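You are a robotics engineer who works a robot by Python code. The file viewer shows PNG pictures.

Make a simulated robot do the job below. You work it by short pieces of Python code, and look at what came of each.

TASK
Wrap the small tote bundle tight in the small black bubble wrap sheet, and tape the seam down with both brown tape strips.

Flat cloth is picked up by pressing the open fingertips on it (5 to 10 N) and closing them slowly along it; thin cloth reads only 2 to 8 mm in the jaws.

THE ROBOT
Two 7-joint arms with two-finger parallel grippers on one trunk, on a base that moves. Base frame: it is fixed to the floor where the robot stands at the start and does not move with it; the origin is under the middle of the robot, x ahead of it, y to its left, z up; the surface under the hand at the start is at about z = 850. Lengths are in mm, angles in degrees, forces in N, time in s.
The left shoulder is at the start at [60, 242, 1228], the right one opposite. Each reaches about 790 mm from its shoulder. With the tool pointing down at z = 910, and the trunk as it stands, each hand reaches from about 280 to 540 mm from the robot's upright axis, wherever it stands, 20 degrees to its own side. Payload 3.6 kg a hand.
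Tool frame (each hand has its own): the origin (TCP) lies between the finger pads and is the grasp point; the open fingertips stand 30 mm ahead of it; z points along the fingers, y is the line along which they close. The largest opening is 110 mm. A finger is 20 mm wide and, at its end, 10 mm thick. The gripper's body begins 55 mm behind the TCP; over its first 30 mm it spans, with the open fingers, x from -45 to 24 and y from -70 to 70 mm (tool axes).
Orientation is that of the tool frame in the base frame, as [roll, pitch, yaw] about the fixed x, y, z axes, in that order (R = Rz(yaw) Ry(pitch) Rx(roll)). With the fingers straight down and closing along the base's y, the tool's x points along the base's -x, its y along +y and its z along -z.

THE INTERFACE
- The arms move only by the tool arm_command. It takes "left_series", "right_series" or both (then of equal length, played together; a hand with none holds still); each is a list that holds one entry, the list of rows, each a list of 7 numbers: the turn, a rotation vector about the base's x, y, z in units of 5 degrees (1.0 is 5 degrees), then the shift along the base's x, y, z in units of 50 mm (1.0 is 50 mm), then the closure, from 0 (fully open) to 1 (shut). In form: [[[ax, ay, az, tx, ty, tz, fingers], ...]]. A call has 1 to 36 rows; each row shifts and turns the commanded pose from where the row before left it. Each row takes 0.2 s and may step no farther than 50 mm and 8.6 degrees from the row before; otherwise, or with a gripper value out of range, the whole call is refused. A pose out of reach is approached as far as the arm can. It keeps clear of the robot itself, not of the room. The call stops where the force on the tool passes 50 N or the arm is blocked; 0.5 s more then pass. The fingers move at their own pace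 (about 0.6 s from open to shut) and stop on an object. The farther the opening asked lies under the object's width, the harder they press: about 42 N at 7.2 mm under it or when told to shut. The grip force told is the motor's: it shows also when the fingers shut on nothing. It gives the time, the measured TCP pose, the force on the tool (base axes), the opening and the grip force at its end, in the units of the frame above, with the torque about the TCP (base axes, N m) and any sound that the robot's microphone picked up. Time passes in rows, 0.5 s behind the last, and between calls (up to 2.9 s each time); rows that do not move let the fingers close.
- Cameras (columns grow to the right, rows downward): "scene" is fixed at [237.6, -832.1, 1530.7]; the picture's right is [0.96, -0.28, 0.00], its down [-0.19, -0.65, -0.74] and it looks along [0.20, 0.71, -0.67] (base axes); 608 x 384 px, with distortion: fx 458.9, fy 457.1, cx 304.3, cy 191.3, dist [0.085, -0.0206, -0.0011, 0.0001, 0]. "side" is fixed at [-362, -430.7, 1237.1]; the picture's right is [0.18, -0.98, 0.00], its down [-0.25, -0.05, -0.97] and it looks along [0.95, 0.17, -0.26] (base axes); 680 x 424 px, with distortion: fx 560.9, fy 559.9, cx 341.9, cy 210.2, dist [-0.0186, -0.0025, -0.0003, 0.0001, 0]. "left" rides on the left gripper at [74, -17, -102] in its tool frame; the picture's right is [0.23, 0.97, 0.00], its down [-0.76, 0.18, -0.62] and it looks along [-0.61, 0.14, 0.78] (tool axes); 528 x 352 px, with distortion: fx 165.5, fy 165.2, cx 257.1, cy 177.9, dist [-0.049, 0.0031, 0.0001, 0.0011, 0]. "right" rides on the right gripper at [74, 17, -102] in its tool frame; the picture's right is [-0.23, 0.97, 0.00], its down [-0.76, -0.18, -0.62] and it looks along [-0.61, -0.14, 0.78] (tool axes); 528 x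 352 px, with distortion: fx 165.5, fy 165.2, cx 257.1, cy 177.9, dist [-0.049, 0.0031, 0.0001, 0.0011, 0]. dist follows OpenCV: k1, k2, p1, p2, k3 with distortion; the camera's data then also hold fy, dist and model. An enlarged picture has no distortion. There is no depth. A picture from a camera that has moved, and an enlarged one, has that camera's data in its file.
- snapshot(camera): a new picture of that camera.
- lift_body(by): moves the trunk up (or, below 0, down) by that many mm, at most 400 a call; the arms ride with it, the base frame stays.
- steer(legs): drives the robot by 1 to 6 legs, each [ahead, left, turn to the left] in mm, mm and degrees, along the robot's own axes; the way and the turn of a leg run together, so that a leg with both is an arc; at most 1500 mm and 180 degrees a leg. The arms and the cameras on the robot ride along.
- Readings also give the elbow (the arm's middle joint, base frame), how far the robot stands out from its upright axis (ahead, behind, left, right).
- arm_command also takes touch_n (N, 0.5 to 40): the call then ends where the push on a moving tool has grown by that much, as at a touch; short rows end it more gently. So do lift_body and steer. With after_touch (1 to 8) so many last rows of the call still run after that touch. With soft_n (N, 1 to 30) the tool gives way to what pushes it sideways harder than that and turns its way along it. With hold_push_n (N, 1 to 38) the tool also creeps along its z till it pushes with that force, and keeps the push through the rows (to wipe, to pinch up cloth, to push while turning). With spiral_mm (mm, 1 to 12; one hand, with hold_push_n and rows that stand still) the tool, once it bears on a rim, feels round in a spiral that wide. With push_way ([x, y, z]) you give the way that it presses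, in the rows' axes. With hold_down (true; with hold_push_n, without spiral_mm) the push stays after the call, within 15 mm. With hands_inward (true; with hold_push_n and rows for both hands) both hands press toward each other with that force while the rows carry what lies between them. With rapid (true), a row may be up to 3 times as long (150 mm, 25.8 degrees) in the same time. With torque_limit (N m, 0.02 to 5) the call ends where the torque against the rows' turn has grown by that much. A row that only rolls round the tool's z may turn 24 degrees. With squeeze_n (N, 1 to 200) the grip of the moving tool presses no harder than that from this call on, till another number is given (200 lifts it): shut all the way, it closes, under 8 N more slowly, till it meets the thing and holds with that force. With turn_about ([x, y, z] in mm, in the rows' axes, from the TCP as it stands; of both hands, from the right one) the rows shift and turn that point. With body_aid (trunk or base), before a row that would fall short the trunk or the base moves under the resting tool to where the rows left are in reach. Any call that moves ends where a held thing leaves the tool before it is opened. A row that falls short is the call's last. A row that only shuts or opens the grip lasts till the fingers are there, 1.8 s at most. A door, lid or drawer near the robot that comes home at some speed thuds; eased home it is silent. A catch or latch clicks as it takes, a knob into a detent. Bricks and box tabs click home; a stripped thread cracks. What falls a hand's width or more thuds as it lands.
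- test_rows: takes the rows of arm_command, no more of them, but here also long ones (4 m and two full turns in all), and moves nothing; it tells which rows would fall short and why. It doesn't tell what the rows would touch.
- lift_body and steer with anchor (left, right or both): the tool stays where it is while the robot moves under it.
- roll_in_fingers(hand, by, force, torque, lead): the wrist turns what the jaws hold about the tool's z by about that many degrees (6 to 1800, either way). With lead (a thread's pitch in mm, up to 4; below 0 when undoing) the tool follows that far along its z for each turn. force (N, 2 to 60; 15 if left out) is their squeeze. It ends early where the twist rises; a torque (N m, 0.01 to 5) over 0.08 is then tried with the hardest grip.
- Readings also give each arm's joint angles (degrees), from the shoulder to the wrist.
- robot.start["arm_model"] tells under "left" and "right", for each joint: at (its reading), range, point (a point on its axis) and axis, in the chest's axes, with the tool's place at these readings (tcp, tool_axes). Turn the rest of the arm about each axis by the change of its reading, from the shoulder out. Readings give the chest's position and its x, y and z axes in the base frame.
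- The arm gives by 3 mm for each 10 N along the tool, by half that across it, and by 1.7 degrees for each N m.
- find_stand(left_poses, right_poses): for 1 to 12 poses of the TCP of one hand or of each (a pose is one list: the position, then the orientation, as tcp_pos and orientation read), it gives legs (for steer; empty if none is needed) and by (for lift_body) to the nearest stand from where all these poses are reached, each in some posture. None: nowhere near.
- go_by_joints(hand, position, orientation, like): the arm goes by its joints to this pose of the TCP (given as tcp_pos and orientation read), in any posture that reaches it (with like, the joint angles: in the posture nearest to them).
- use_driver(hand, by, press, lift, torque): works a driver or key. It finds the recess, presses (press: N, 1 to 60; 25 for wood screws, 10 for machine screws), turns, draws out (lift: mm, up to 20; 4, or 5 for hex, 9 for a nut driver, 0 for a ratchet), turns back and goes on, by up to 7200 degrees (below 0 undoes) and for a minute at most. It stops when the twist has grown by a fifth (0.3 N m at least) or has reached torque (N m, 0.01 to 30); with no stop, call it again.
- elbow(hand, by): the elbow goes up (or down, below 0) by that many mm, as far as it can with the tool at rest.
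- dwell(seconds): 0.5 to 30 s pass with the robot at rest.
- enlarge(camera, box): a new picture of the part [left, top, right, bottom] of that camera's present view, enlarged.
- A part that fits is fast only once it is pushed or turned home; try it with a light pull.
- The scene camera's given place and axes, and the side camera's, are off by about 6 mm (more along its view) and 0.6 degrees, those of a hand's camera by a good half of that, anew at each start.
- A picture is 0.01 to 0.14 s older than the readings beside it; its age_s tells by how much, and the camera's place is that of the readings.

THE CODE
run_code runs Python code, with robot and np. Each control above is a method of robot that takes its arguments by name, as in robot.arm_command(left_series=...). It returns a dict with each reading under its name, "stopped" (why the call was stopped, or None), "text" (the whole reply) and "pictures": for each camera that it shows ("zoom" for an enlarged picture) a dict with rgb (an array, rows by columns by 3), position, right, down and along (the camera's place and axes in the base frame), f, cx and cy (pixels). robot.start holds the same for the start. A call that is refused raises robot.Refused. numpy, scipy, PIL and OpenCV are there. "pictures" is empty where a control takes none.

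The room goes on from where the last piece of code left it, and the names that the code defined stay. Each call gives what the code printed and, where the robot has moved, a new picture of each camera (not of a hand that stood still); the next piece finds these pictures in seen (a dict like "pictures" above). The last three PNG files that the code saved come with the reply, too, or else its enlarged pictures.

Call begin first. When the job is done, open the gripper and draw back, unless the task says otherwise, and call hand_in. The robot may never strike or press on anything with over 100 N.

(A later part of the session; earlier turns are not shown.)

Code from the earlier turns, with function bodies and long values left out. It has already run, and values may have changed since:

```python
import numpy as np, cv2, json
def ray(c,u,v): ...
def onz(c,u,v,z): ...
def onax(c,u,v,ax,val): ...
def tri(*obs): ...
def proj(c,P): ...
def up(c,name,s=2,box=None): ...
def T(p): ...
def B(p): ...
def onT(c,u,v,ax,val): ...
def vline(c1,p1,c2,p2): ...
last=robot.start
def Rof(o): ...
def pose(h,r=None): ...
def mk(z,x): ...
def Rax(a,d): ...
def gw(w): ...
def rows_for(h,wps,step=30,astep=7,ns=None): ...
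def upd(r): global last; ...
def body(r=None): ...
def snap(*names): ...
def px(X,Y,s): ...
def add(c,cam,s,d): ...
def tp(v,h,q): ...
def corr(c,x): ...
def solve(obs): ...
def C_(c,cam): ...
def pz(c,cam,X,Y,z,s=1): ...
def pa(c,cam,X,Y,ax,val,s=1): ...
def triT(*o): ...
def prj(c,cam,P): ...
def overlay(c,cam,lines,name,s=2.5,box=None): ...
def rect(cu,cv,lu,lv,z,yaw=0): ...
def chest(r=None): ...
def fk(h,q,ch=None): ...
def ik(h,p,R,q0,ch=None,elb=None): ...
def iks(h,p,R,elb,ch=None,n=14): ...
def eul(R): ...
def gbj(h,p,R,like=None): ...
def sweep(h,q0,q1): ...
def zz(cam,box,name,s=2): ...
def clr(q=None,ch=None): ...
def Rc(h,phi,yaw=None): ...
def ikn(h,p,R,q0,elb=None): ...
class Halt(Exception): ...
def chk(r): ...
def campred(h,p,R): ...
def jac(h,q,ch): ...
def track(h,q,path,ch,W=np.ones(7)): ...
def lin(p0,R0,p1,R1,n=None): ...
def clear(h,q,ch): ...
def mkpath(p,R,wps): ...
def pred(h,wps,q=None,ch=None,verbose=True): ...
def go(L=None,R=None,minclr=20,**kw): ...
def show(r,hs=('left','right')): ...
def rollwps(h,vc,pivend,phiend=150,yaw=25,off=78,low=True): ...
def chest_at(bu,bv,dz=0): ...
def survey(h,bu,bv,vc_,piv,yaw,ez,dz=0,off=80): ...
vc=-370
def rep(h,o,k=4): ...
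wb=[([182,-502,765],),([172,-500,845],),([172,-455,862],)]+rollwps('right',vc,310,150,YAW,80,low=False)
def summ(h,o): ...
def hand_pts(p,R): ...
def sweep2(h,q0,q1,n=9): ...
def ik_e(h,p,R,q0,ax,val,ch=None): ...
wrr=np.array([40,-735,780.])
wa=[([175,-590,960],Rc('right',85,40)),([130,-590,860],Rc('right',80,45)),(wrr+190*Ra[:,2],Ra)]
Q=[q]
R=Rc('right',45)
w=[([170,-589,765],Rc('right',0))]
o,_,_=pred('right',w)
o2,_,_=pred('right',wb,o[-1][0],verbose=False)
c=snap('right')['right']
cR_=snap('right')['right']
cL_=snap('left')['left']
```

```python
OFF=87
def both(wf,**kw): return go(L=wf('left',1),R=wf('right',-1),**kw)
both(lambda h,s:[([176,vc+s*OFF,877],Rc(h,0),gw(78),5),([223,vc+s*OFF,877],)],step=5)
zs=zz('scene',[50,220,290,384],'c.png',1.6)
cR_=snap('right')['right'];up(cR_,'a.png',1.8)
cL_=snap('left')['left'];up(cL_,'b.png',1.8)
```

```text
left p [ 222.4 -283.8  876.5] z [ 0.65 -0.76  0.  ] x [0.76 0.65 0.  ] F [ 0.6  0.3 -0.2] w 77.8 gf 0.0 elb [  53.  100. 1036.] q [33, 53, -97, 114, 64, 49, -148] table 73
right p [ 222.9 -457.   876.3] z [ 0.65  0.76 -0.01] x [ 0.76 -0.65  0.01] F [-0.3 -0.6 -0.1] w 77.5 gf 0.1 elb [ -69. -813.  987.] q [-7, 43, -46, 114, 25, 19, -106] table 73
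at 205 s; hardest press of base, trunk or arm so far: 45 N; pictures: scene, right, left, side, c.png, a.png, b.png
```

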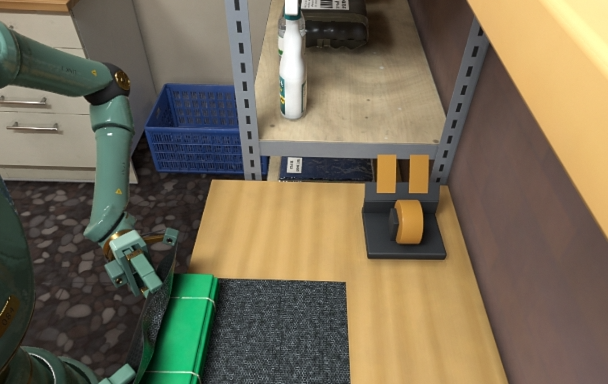

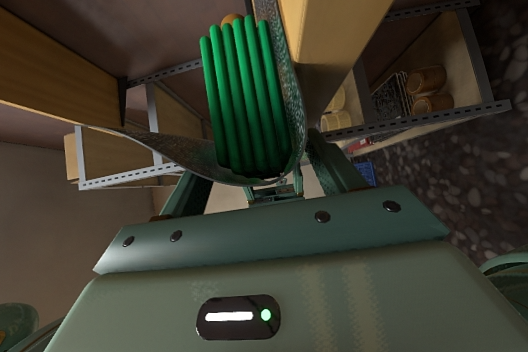

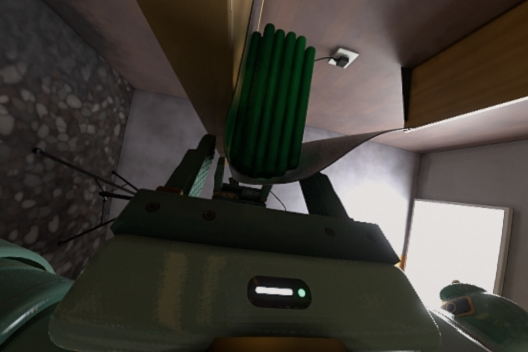

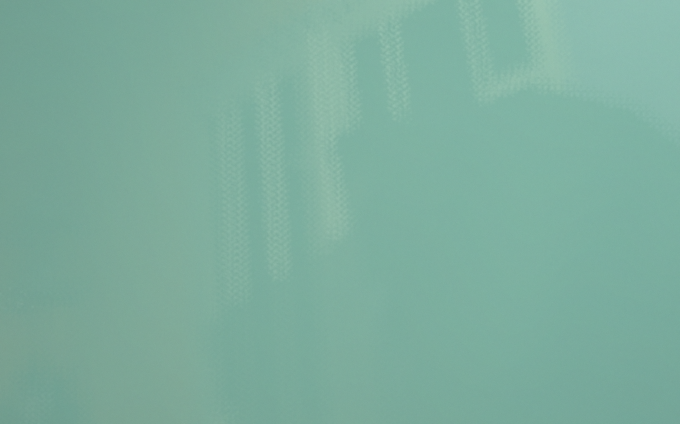

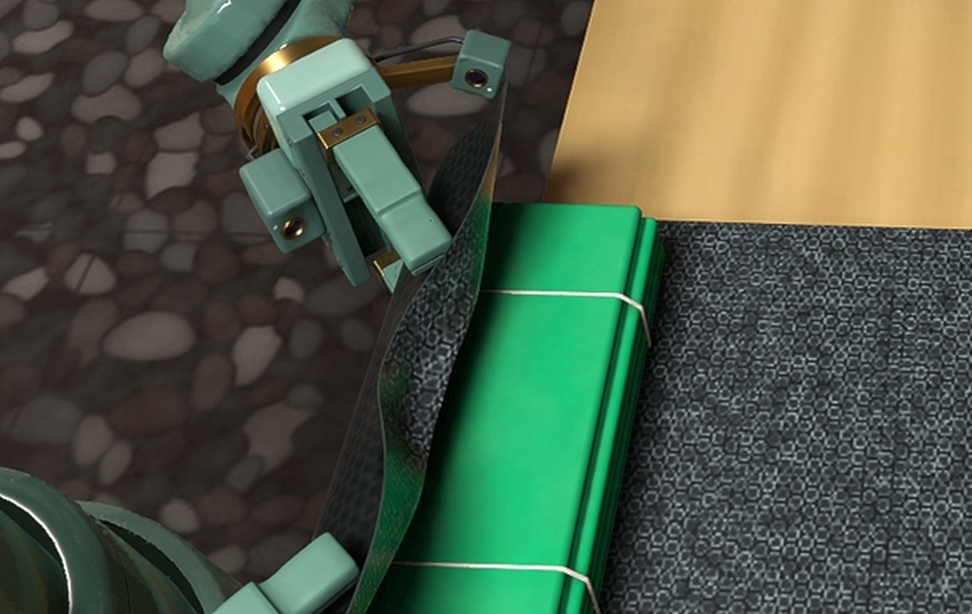

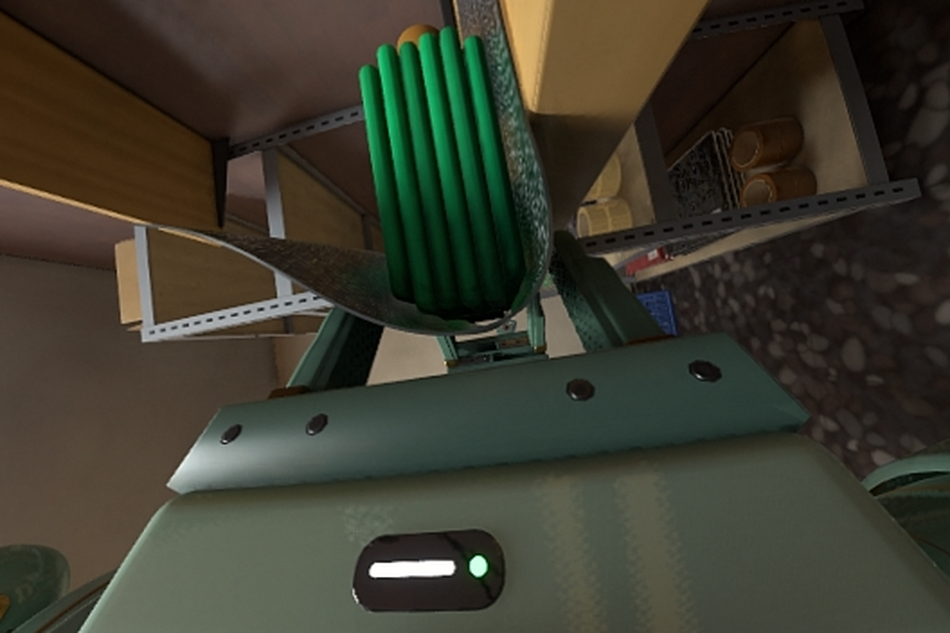

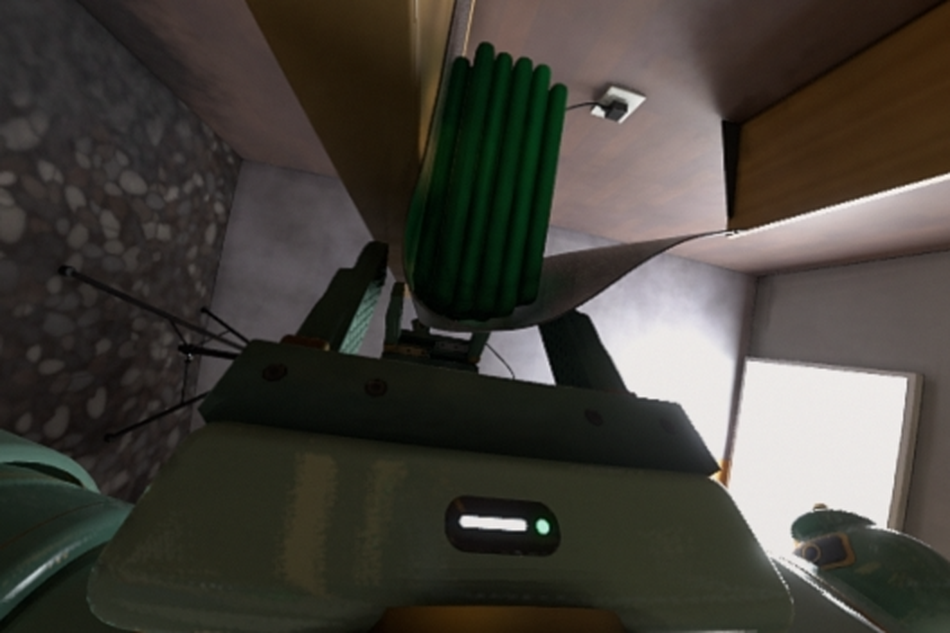

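```python
both(lambda h,s:[([224,vc+s*OFF,874],None,gw(56),4),([224,vc+s*OFF,872],None,gw(42),4),(None,None,None,2)],step=5)
zs=zz('scene',[50,220,290,384],'c.png',1.6)
cR_=snap('right')['right'];up(cR_,'a.png',1.8)
```

```text
left p [ 223.1 -281.8  873.9] z [ 0.64 -0.77  0.01] x [0.77 0.64 0.01] F [-1.7  2.3  8.1] w 51.5 gf 41.3 elb [  56.  101. 1037.] q [33, 52, -97, 113, 62, 50, -147] table 70
right p [ 224.8 -456.6  875. ] z [0.65 0.76 0.01] x [ 0.76 -0.65  0.01] F [-0.5 -0.5  4.7] w 51.6 gf 40.1 elb [ -65. -809.  985.] q [-6, 42, -47, 113, 24, 20, -106] table 70
at 208 s; hardest press of base, trunk or arm so far: 45 N; pictures: scene, right, left, side, c.png, a.png
```

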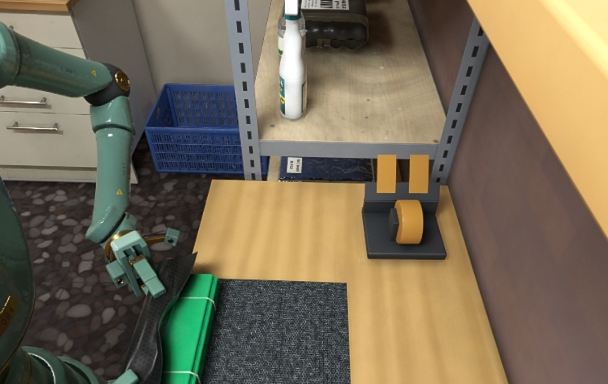

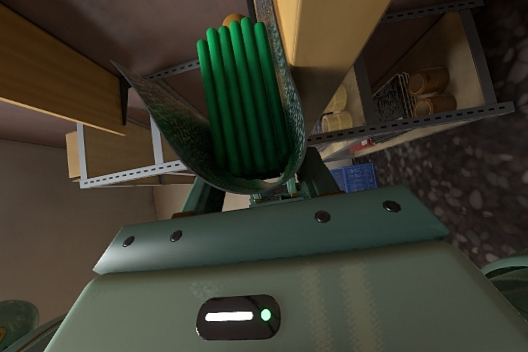

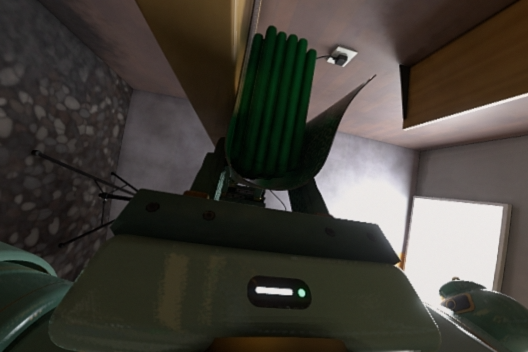

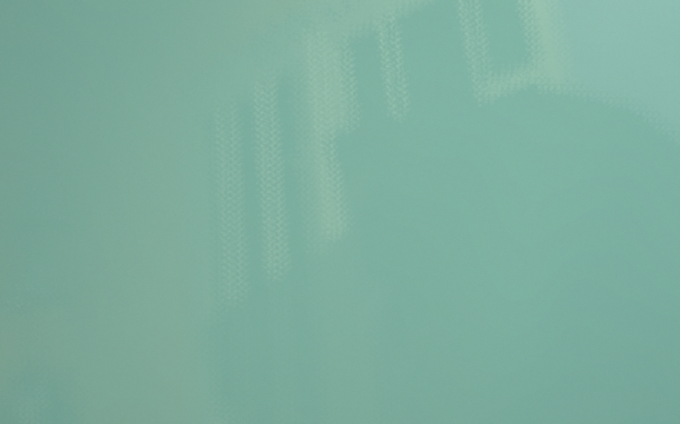

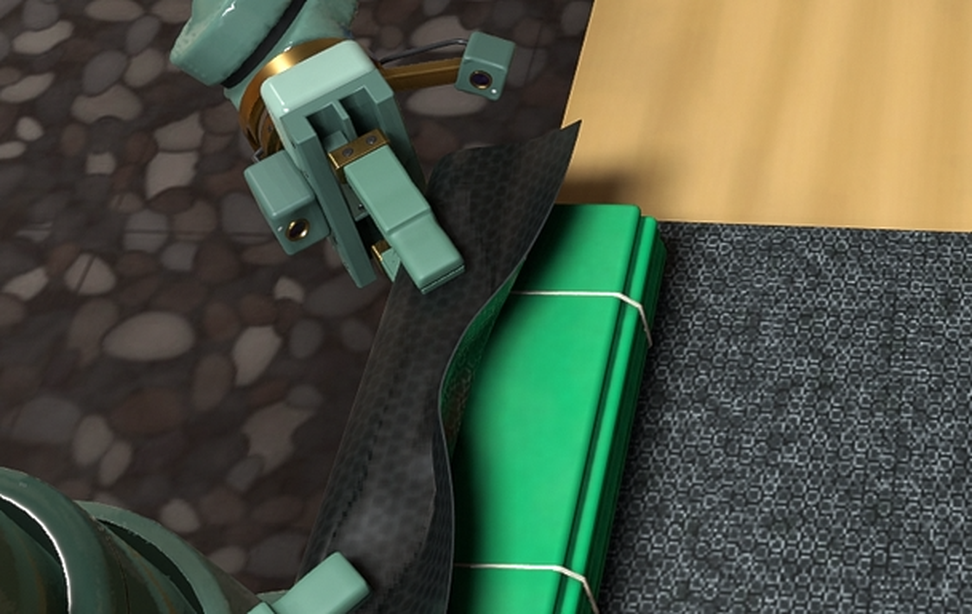

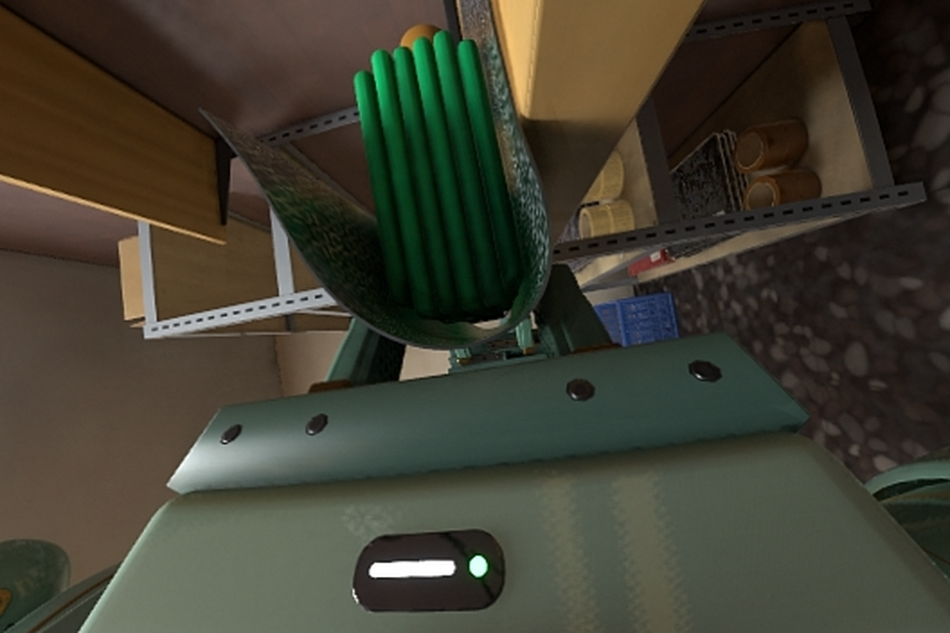

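```python
def rigid(h,dphi,piv,shift=(0,0,0),n=None,pre=(0,0,0)):
    p,R=pose(h);n=n or max(1,int(np.ceil(abs(dphi)/5)));w=[]
    P=np.array([piv[0],p[1],piv[1]])
    for t in np.linspace(0,1,n+1)[1:]:
        M=Rax('v',dphi*t);w.append((P+M@(p+np.array(pre)-P)+np.array(shift)*t,M@R))
    return w
both(lambda h,s:[(pose(h)[0]+[0,0,3],)],quiet=True)
wf=lambda h,s:rigid(h,35,(318,853),(0,0,2))
for h in ('left','right'): o,_,_=pred(h,wf(h,0));summ(h,o)
both(wf,test=True)
both(wf,step=8,astep=2.6)
zs=zz('scene',[50,200,330,384],'c.png',1.6)
cR_=snap('right')['right'];up(cR_,'a.png',1.8)
```

```text
pred left q [55, 60, -102, 132, 135, 30, -162] elb [  97.  126. 1106.] maxerr 0.0 min clr table 72 end {'table': 95}
   margin [100.  77.  45.  12.  29. 119.  10.] err 0.0 {'shelf': 157, 'lamp': 758, 'table': 72} end [  55.   60. -102.  132.  135.   30. -162.] [  97.  126. 1106.]
 pred right q [-5, 38, -29, 132, 54, -38, -71] elb [ -59. -797.  975.] maxerr 0.0 min clr table 72 end {'table': 96}
   margin [ 56.  61. 103.  12. 110. 126.  69.] err 0.0 {'shelf': 560, 'lamp': 140, 'table': 72} end [ -5.  38. -29. 132.  54. -38. -71.] [ -59. -797.  975.]
every row is in reach
left p [ 253.3 -283.   928.6] z [ 0.53 -0.77 -0.36] x [ 0.63  0.64 -0.44] F [ 0.9 -3.2 -0.1] w 51.5 gf 41.7 elb [  98.  127. 1112.] q [57, 60, -104, 132, 134, 30, -160] table 97
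right p [ 254.  -457.5  928.4] z [ 0.53  0.76 -0.37] x [ 0.63 -0.64 -0.44] F [-2.1  3.4 -1.6] w 51.8 gf 40.3 elb [ -61. -798.  976.] q [-5, 38, -29, 132, 54, -39, -71] table 97
at 212 s; hardest press of base, trunk or arm so far: 45 N; pictures: scene, right, left, side, c.png, a.png
```

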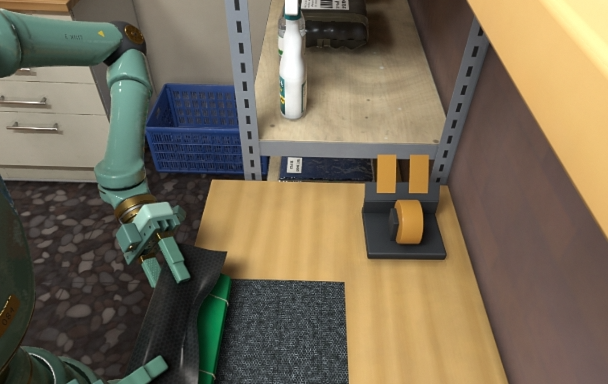

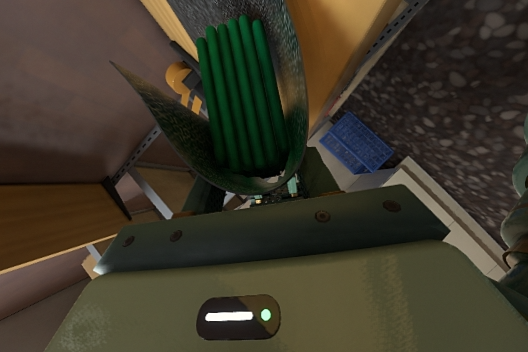

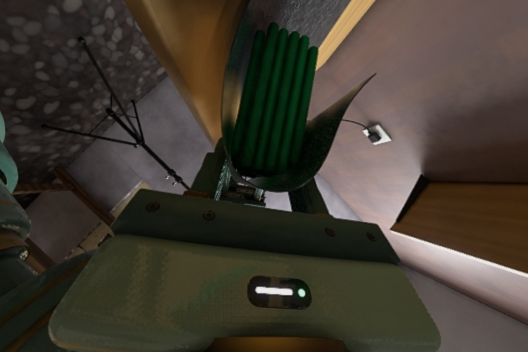

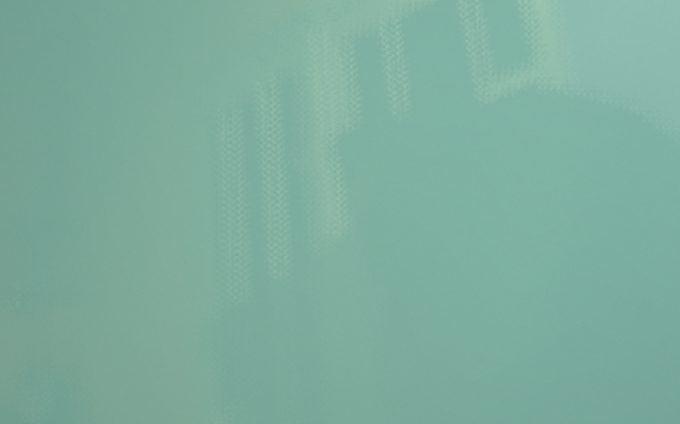

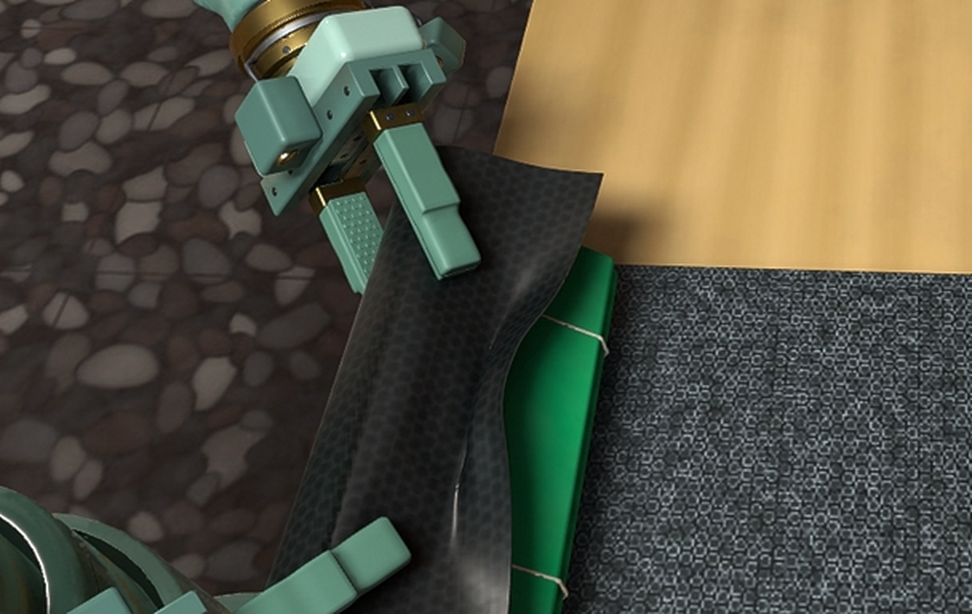

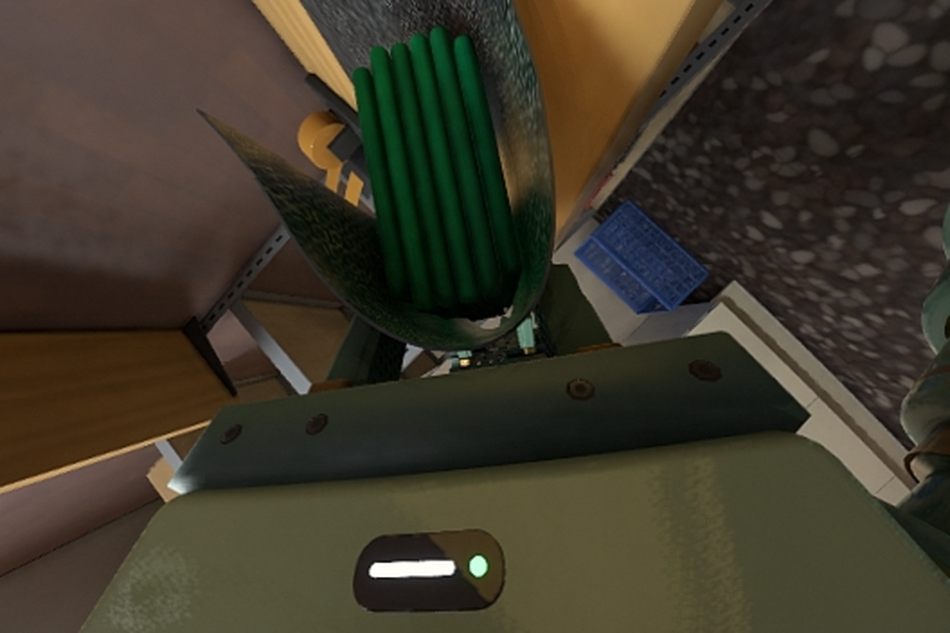

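```python
def gpose(h,phi,piv_u,yaw,off,depth,lift=0):
    # piv_u: u of the package edge that is on the table; depth: TCP beyond the near face
    s=1 if h=='left' else -1
    o=np.array([-(100-depth),0,23.5 if phi<=90 else -23.5])
    return np.array([piv_u,vc+s*off,853+lift])+Rax('v',phi)@o,Rc(h,phi,yaw)
print(gpose('left',35,321,50,87,2,2)[0],pose('left')[0])
for yaw,off,dep in ((50,87,24),(40,85,26),(30,80,28)):
  for pe in (300,330):
    print('yaw',yaw,'pivot end',pe)
    for h in ('left','right'):
        w=[gpose(h,35,321,yaw,off,dep)]+[gpose(h,f,321+(pe-47-321)*(f-35)/55*0.6,yaw,off,dep) for f in (50,70,90)]
        u90=321+(pe-47-321)*.6+47
        w+=[gpose(h,f,u90+(pe-u90)*(f-90)/60,yaw,off,dep) for f in (110,130,150)]
        p,R=w[-1];s=1 if h=='left' else -1
        w+=[(p+[0,s*85,0],)]
        o,_,_=pred(h,w,verbose=False);summ(h,o)
    print('   lowest hand point',hand_pts(p,R)[:,2].min().round(0),'tcp',p)
```

```text
[ 254.2 -283.   930.5] [ 253.3 -283.   928.6]
yaw 50 pivot end 300
   margin [66. 46. 10. 16.  0. 19. 13.] err 0.8 {'shelf': 20, 'lamp': 755, 'table': 55} end [  48.   24.  -35.   54.  164. -145.   19.] [ 176.  -18. 1025.]
   margin [65. 46. 87. 15.  0. 19. 98.] err 0.2 {'shelf': 543, 'lamp': 148, 'table': 55} end [  47.   24.  -34.   54.  164. -145.   20.] [ 177. -724. 1024.]
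   lowest hand point 842.0 tcp [ 354.1 -457.   911.4]
yaw 50 pivot end 330
   margin [67. 39. 11. 16.  0. 10. 13.] err 2.1 {'shelf': 18, 'lamp': 755, 'table': 54} end [  55.   18.  -33.   37.  164. -154.   19.] [ 210.  -51. 1049.]
   margin [65. 36. 89. 16.  0.  9. 98.] err 0.9 {'shelf': 543, 'lamp': 152, 'table': 55} end [  55.   17.  -31.   38.  164. -155.   21.] [ 209. -692. 1046.]
   lowest hand point 842.0 tcp [ 384.1 -457.   911.4]
yaw 40 pivot end 300
   margin [56. 41.  0. 11.  0.  5.  8.] err 31.5 {'shelf': 6, 'lamp': 735, 'table': 61} end [  56.   27.  -48.   50.  164. -144.   16.] [ 197.   -6. 1058.]
   margin [ 59.  39.  91.  11.   0.   6. 109.] err 27.6 {'shelf': 525, 'lamp': 195, 'table': 59} end [  56.   27.  -48.   51.  164. -143.   15.] [ 198. -735. 1057.]
   lowest hand point 839.0 tcp [ 352.3 -455.   910.4]
yaw 40 pivot end 330
   margin [55. 31.  0. 12.  0.  1.  8.] err 6.3 {'shelf': 24, 'lamp': 735, 'table': 62} end [  59.   14.  -35.   33.  164. -163.   24.] [ 224.  -68. 1063.]
   margin [ 59.  31.  93.  12.   0.   0. 109.] err 6.1 {'shelf': 525, 'lamp': 200, 'table': 62} end [  59.   14.  -35.   33.  164. -164.   25.] [ 224. -674. 1061.]
   lowest hand point 839.0 tcp [ 382.3 -455.   910.4]
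yaw 30 pivot end 300
   margin [52. 31.  0.  9.  0.  5.  2.] err 88.7 {'shelf': 19, 'lamp': 710, 'table': 19} end [  50.   11.  -43.   49.  162. -159.   30.] [ 193.  -90. 1017.]
   margin [ 55.  32.  95.   9.   0.   0. 107.] err 10.7 {'shelf': 500, 'lamp': 198, 'table': 68} end [  53.   19.  -40.   52.  164. -163.   31.] [ 202. -695. 1039.]
   lowest hand point 838.0 tcp [ 350.6 -450.   909.4]
yaw 30 pivot end 330
   margin [52. 14.  0.  0.  0.  0.  2.] err 97.9 {'shelf': 34, 'lamp': 710, 'table': 65} end [  80.   -9.  -62.    2.  164. -164.  -13.] [ 261. -204. 1156.]
   margin [ 55.  18.  89.   0.   1.   0. 107.] err 70.0 {'shelf': 500, 'lamp': 198, 'table': 67} end [  79.   -5.  -58.    2.  163. -164.   -7.] [ 265. -560. 1151.]
   lowest hand point 838.0 tcp [ 380.6 -450.   909.4]
at 212 s; hardest press of base, trunk or arm so far: 45 N; pictures: none, as the robot has not moved
```

```python
d=Rax('v',35)@np.array([1.,0,0])
for h,s in (('right',-1),('left',1)):
    p,R=pose(h);k='L' if h=='left' else 'R'
    go(**{k:[(None,None,gw(60),2),(None,None,None,1),(p+23*d+[0,s*5,0],None,None,7),(None,None,gw(44),3),(None,None,None,2)]})
zs=zz('scene',[50,200,330,384],'c.png',1.6)
cR_=snap('right')['right'];up(cR_,'a.png',1.8)
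```

```text
right p [ 273.2 -463.2  915.4] z [ 0.53  0.76 -0.37] x [ 0.63 -0.65 -0.44] F [-0.8  0.3 -1.8] w 51.9 gf 42.1 elb [ -47. -798.  975.] q [-2, 39, -30, 128, 57, -36, -75] table 77
left p [ 271.5 -277.3  913.1] z [ 0.53 -0.76 -0.37] x [ 0.63  0.64 -0.44] F [0.2 0.5 0.6] w 51.7 gf 42.6 elb [ 107.  120. 1113.] q [59, 59, -104, 127, 130, 27, -154] table 76
at 220 s; hardest press of base, trunk or arm so far: 45 N; pictures: scene, right, left, side, c.png, a.png
```

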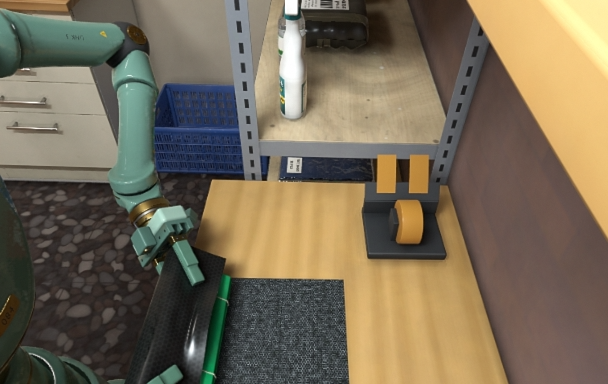

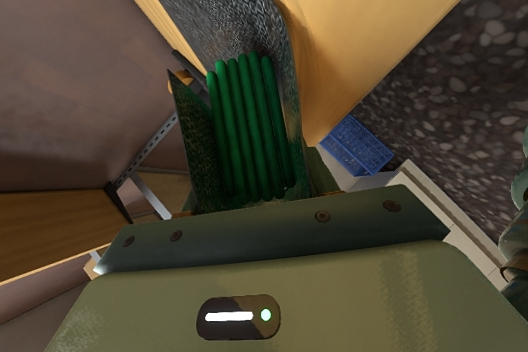

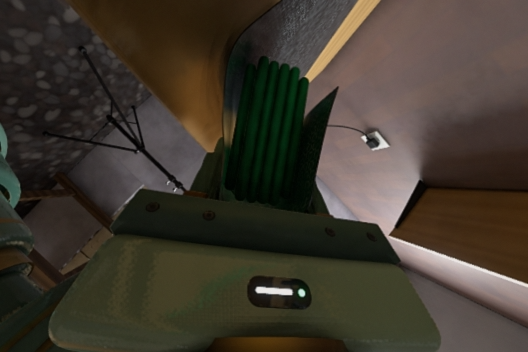

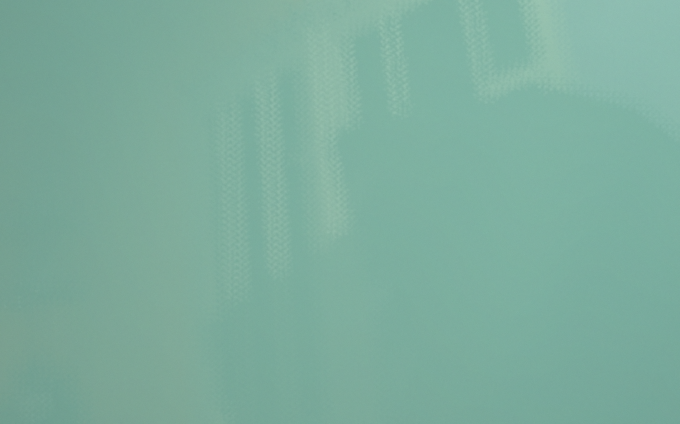

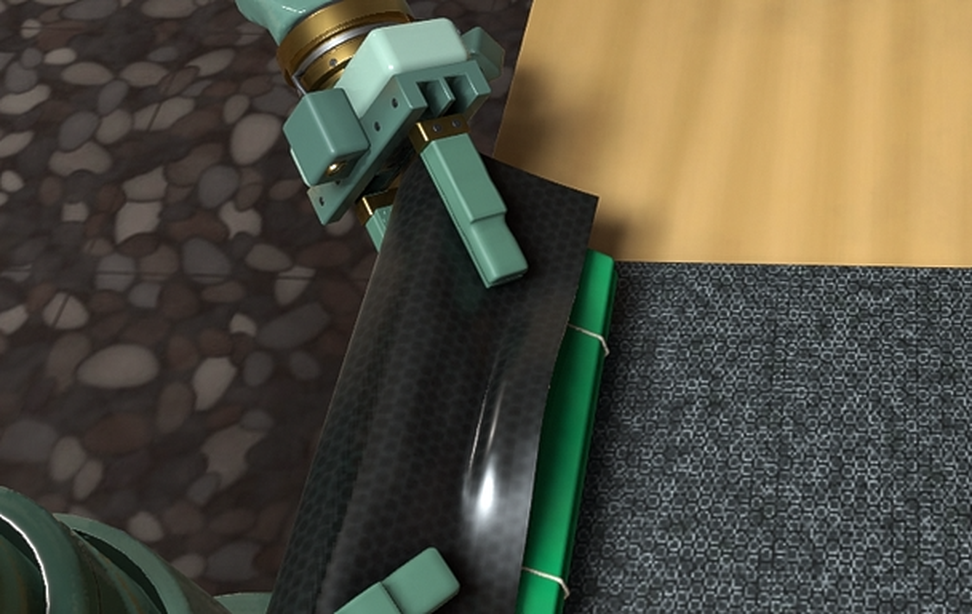

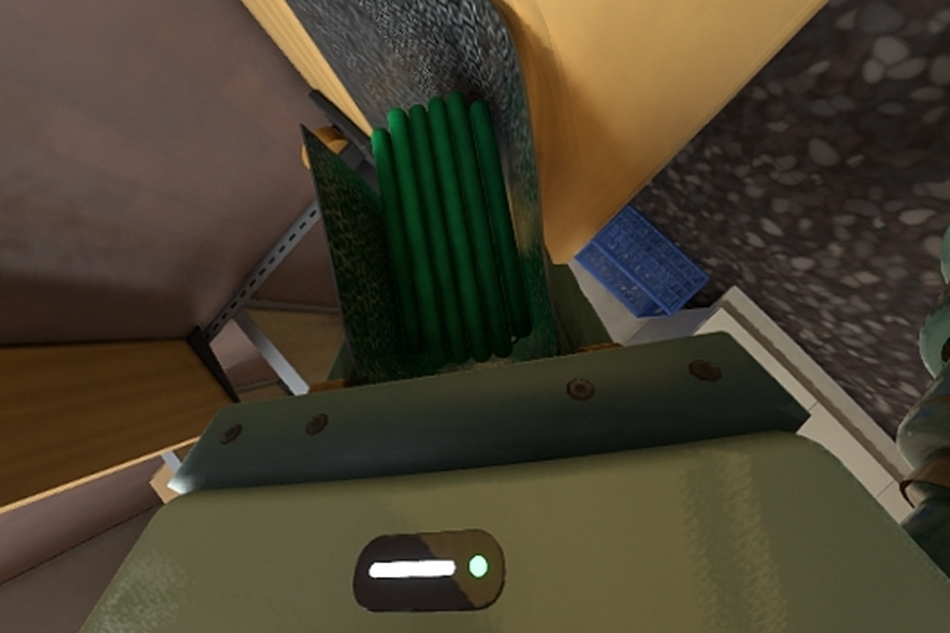

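```python
def gp(h,phi,piv_u,lift=0,off=93):
    s=1 if h=='left' else -1
    o=np.array([-76,0,23.5 if phi<=90 else -23.5])
    return np.array([piv_u,vc+s*off,853+lift])+Rax('v',phi)@o,Rc(h,phi,50)
wf=lambda h,s:[gp(h,f,321-38*(f-35)/55,1) for f in np.linspace(40,90,11)]
for h in ('left','right'): o,_,_=pred(h,wf(h,0),verbose=False);summ(h,o)
both(wf,test=True)
both(wf,step=8,astep=2.6)
zs=zz('scene',[90,180,370,384],'c.png',1.6)
```

```text
margin [ 65.  66.   9.  15.   0. 139.  17.] err 0.0 {'shelf': 43, 'lamp': 761, 'table': 85} end [ 104.   43. -135.  112.  163.  -17.  -89.] [ 208.   67. 1239.]
   margin [ 66.  62. 107.  15.  59.  85. 104.] err 0.0 {'shelf': 550, 'lamp': 142, 'table': 85} end [ 31.  40. -40. 112. 105. -79. -25.] [  93. -800. 1009.]
every row is in reach
left p [ 306.3 -275.5  933.4] z [ 0.   -0.77 -0.64] x [ 0.    0.64 -0.77] F [ 2.1 -1.1  7.6] w 51.7 gf 41.9 elb [ 204.   71. 1238.] q [104, 44, -134, 113, 159, -18, -84] shelf 44
right p [ 306.7 -462.7  932.7] z [ 0.    0.76 -0.64] x [ 0.   -0.64 -0.76] F [1.4 2.2 8.1] w 51.9 gf 41.9 elb [  96. -803. 1007.] q [32, 40, -40, 113, 105, -79, -24] table 119
at 225 s; hardest press of base, trunk or arm so far: 45 N; pictures: scene, right, left, side, c.png
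```

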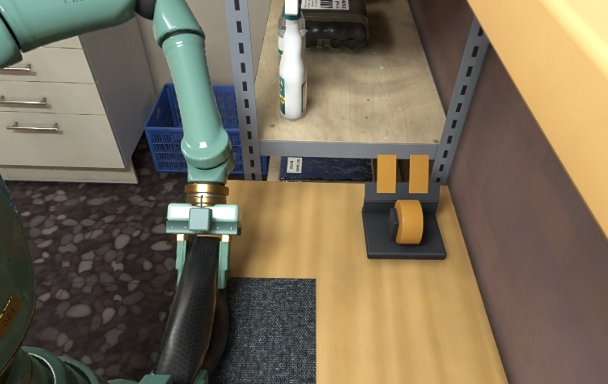

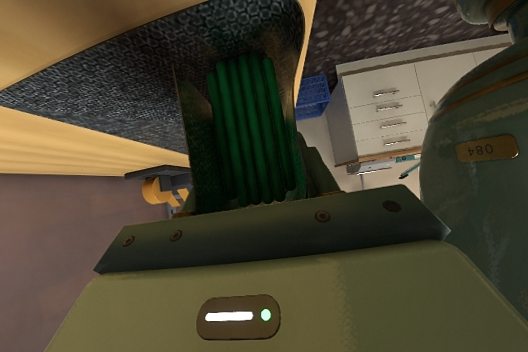

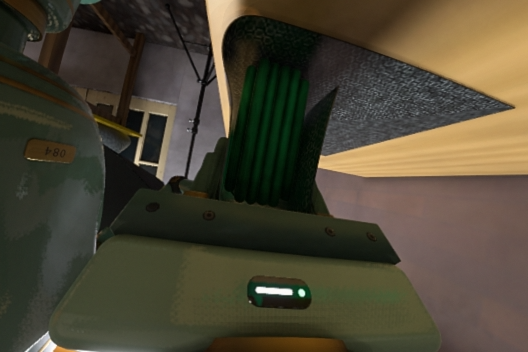

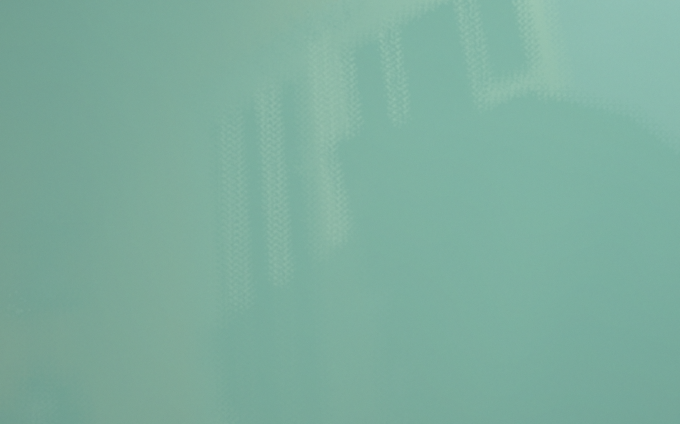

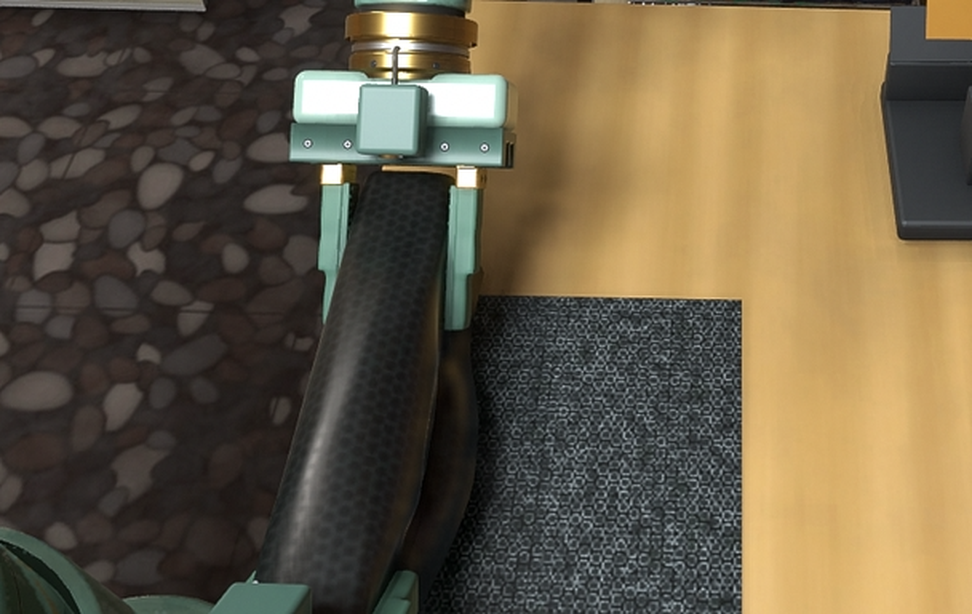

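```python
print('far end',pz(zs,'scene',742,300,852,1.6))
both(lambda h,s:[(pose(h)[0]+[0,0,3.5],)])
q=np.array(last['left_joint angles'])
for ez in (1200,1150,1100,1050,1010):
    q,e,el=ik('left',*pose('left'),q,None,ez);print(q.round(0),el.round(0),round(clear('left',q,chest())['shelf']))
for i in range(2):
    r=chk(upd(robot.elbow(hand='left',by=-100)));show(r)
```

```text
far end [ 488.6 -229.2  852. ]
left p [ 306.  -275.3  935.3] z [ 0.   -0.76 -0.64] x [-0.    0.64 -0.76] F [ 0.5 -0.8 -2. ] w 51.7 gf 41.7 elb [ 199.   73. 1236.] q [103, 45, -133, 113, 156, -18, -81] shelf 45
right p [ 306.1 -462.5  934.9] z [ 0.    0.77 -0.64] x [ 0.   -0.64 -0.77] F [-0.6  0.2  0.8] w 51.9 gf 42.0 elb [  94. -801. 1012.] q [32, 40, -40, 113, 105, -79, -25] table 120
[  93.   50. -119.  113.  132.  -26.  -57.] [ 183.   90. 1200.] 49
[ 76.  53. -97. 113. 118. -38. -42.] [ 158.  101. 1150.] 56
[ 57.  53. -74. 113. 111. -52. -34.] [ 133.   99. 1100.] 66
[ 41.  47. -53. 113. 108. -67. -29.] [ 108.   82. 1050.] 78
[ 31.  40. -38. 113. 106. -80. -25.] [  89.   56. 1010.] 88
left p [ 306.  -275.   934.8] z [ 0.   -0.76 -0.64] x [-0.    0.64 -0.76] F [-0.6 -0.1 -1.2] w 51.7 gf 41.5 elb [ 155.  105. 1139.] q [72, 54, -92, 113, 116, -41, -40] shelf 59
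right p [ 306.2 -462.5  934.6] z [-0.    0.76 -0.64] x [ 0.   -0.64 -0.76] F [-0.3  0.6  0.3] w 51.9 gf 41.2 elb [  96. -802. 1011.] q [32, 40, -40, 113, 105, -79, -25] table 120
left p [ 305.5 -275.3  935. ] z [ 0.   -0.76 -0.65] x [-0.    0.65 -0.76] F [ 1.1  1.  -1. ] w 51.7 gf 41.9 elb [ 106.   78. 1046.] q [39, 46, -51, 113, 107, -69, -28] shelf 80
right p [ 305.9 -462.9  934.5] z [ 0.    0.77 -0.64] x [ 0.   -0.64 -0.77] F [-0.1 -1.2 -0.8] w 51.9 gf 41.4 elb [  93. -802. 1010.] q [32, 40, -40, 113, 105, -79, -25] table 120
at 229 s; hardest press of base, trunk or arm so far: 45 N; pictures: scene, side
```

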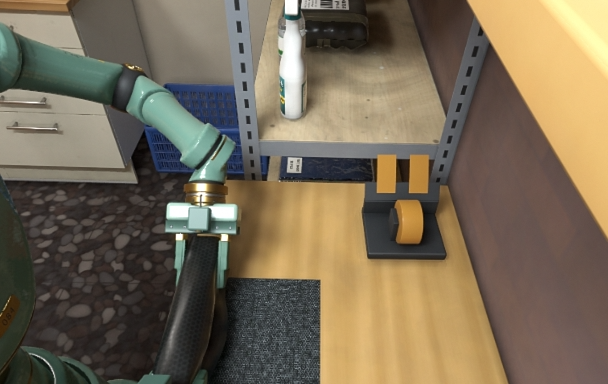

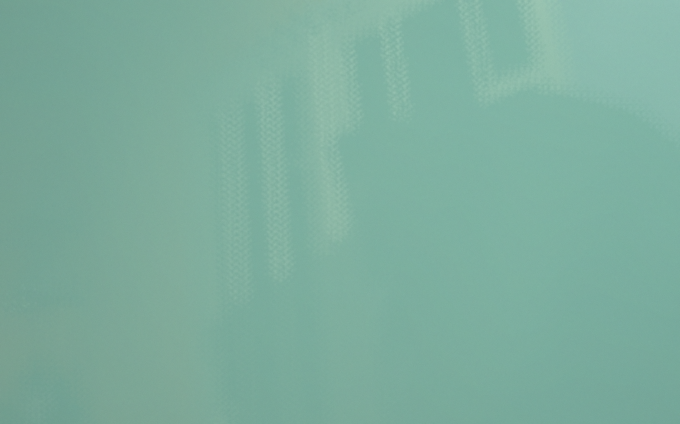

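```python
def pv(f): return 329.5-min(1,(f-90)/25)*16
wf=lambda h,s:[gp(h,f,pv(f),5-(f-90)/20) for f in np.linspace(95,130,8)]
wf2=lambda h,s:[gp(h,f,pv(f),5-(f-90)/20) for f in np.linspace(95,148,12)]
for h in ('left','right'): o,_,_=pred(h,wf2(h,0),verbose=False);summ(h,o)
both(wf2,test=True)
both(wf,step=8,astep=2.6)
zs=zz('scene',[130,180,410,384],'c.png',1.6)
cR_=snap('right')['right'];up(cR_,'a.png',1.8)
```

```text
margin [108.  45.  81.  34.   3.  45. 146.] err 0.0 {'shelf': 39, 'lamp': 767, 'table': 61} end [  57.   22.  -58.   54.  161. -119.    1.] [ 204.  -37. 1050.]
   margin [101.  45.  87.  34.   3.  47. 150.] err 0.0 {'shelf': 549, 'lamp': 144, 'table': 61} end [  57.   22.  -60.   54.  161. -117.    0.] [ 207. -709. 1051.]
every row is in reach
left p [ 346.7 -277.1  930.9] z [-0.41 -0.77 -0.49] x [-0.49  0.64 -0.59] F [ 1.1  3.5 -1.6] w 51.7 gf 41.9 elb [ 182.   21. 1058.] q [56, 34, -62, 79, 147, -96, -13] shelf 39
right p [ 345.  -462.8  928.1] z [-0.41  0.76 -0.5 ] x [-0.49 -0.65 -0.58] F [-0.8 -3.8  0.7] w 51.9 gf 42.5 elb [ 171. -756. 1041.] q [51, 31, -53, 79, 143, -101, -7] table 96
at 232 s; hardest press of base, trunk or arm so far: 45 N; pictures: scene, right, left, side, c.png, a.png
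```

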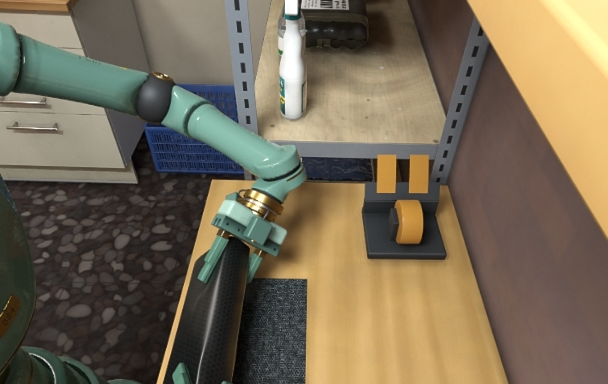

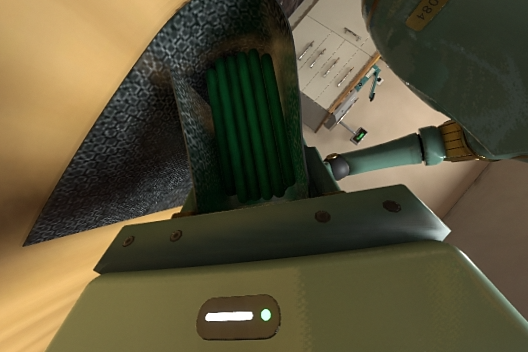

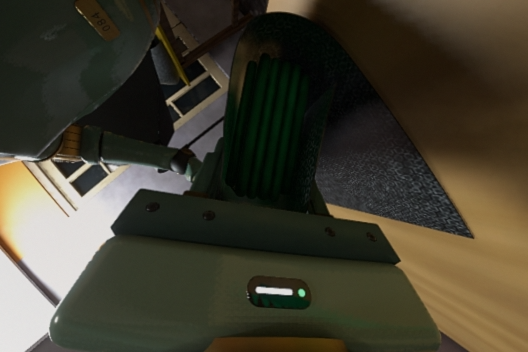

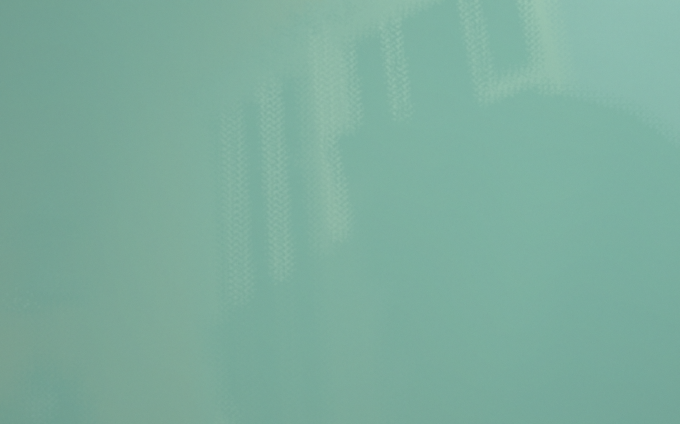

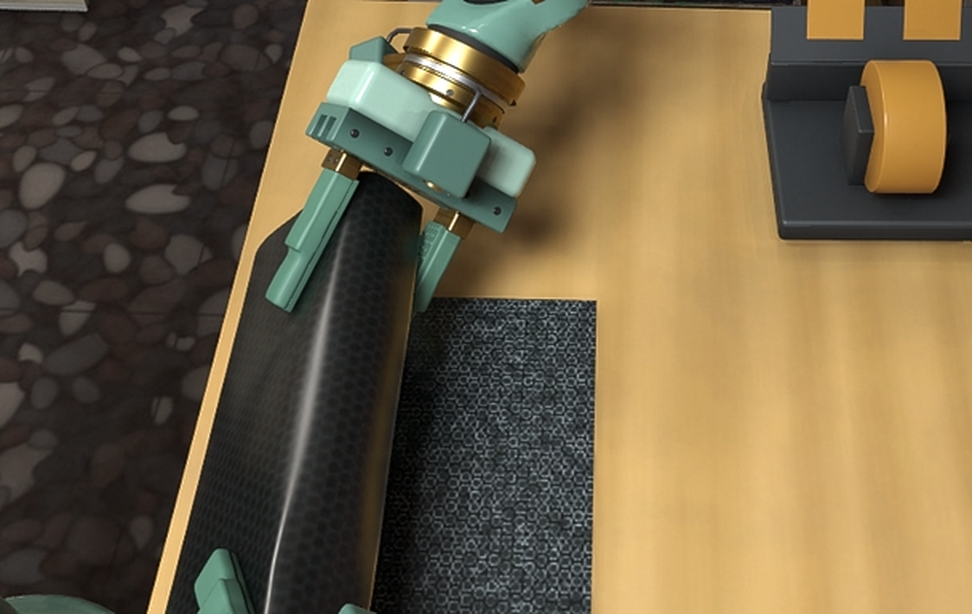

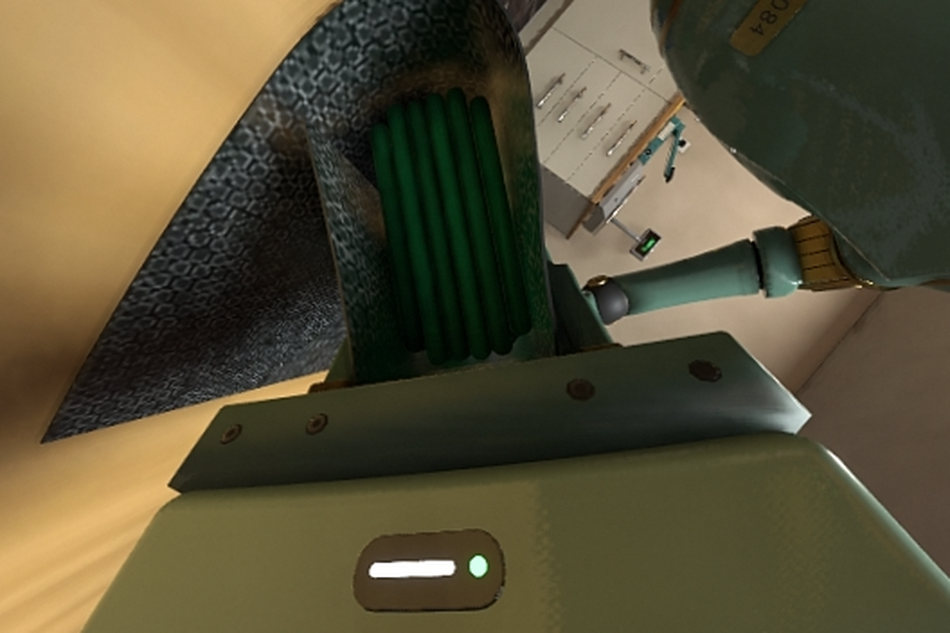

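```python
wf=lambda h,s:[gp(h,f,pv(f),2) for f in (135,141,147)]
both(wf,step=8,astep=2.6)
cR_=snap('right')['right'];up(cR_,'a.png',1.5)
wf=lambda h,s:[(pose(h)[0]+[0,0,1],None,gw(62),3),(None,None,None,1),(pose(h)[0]+[0,s*85,1],None,None,14)]
for h,s in (('left',1),('right',-1)): o,_,_=pred(h,wf(h,s),verbose=False);summ(h,o)
both(wf,test=True)
```

```text
left p [ 361.9 -277.4  914.4] z [-0.54 -0.76 -0.35] x [-0.64  0.65 -0.42] F [ 0.6 -1.2 -1.3] w 51.7 gf 41.7 elb [ 201.  -30. 1049.] q [57, 24, -60, 57, 161, -116, -1] shelf 54
right p [ 363.6 -462.9  915.5] z [-0.53  0.77 -0.35] x [-0.64 -0.64 -0.42] F [-0.1  0.2 -0.7] w 51.9 gf 41.4 elb [ 201. -714. 1048.] q [56, 23, -56, 57, 158, -116, 1] table 64
   margin [113.  47.  87.  51.   0.  20. 157.] err 0.1 {'shelf': 16, 'lamp': 797, 'table': 63} end [  50.   25.  -37.   53.  164. -144.   15.] [ 181.  -15. 1034.]
   margin [114.  46.  90.  52.   0.  27. 162.] err 0.0 {'shelf': 550, 'lamp': 193, 'table': 64} end [  51.   27.  -43.   54.  164. -137.   10.] [ 184. -738. 1040.]
every row is in reach
at 234 s; hardest press of base, trunk or arm so far: 45 N; pictures: scene, right, left, side, a.png
```

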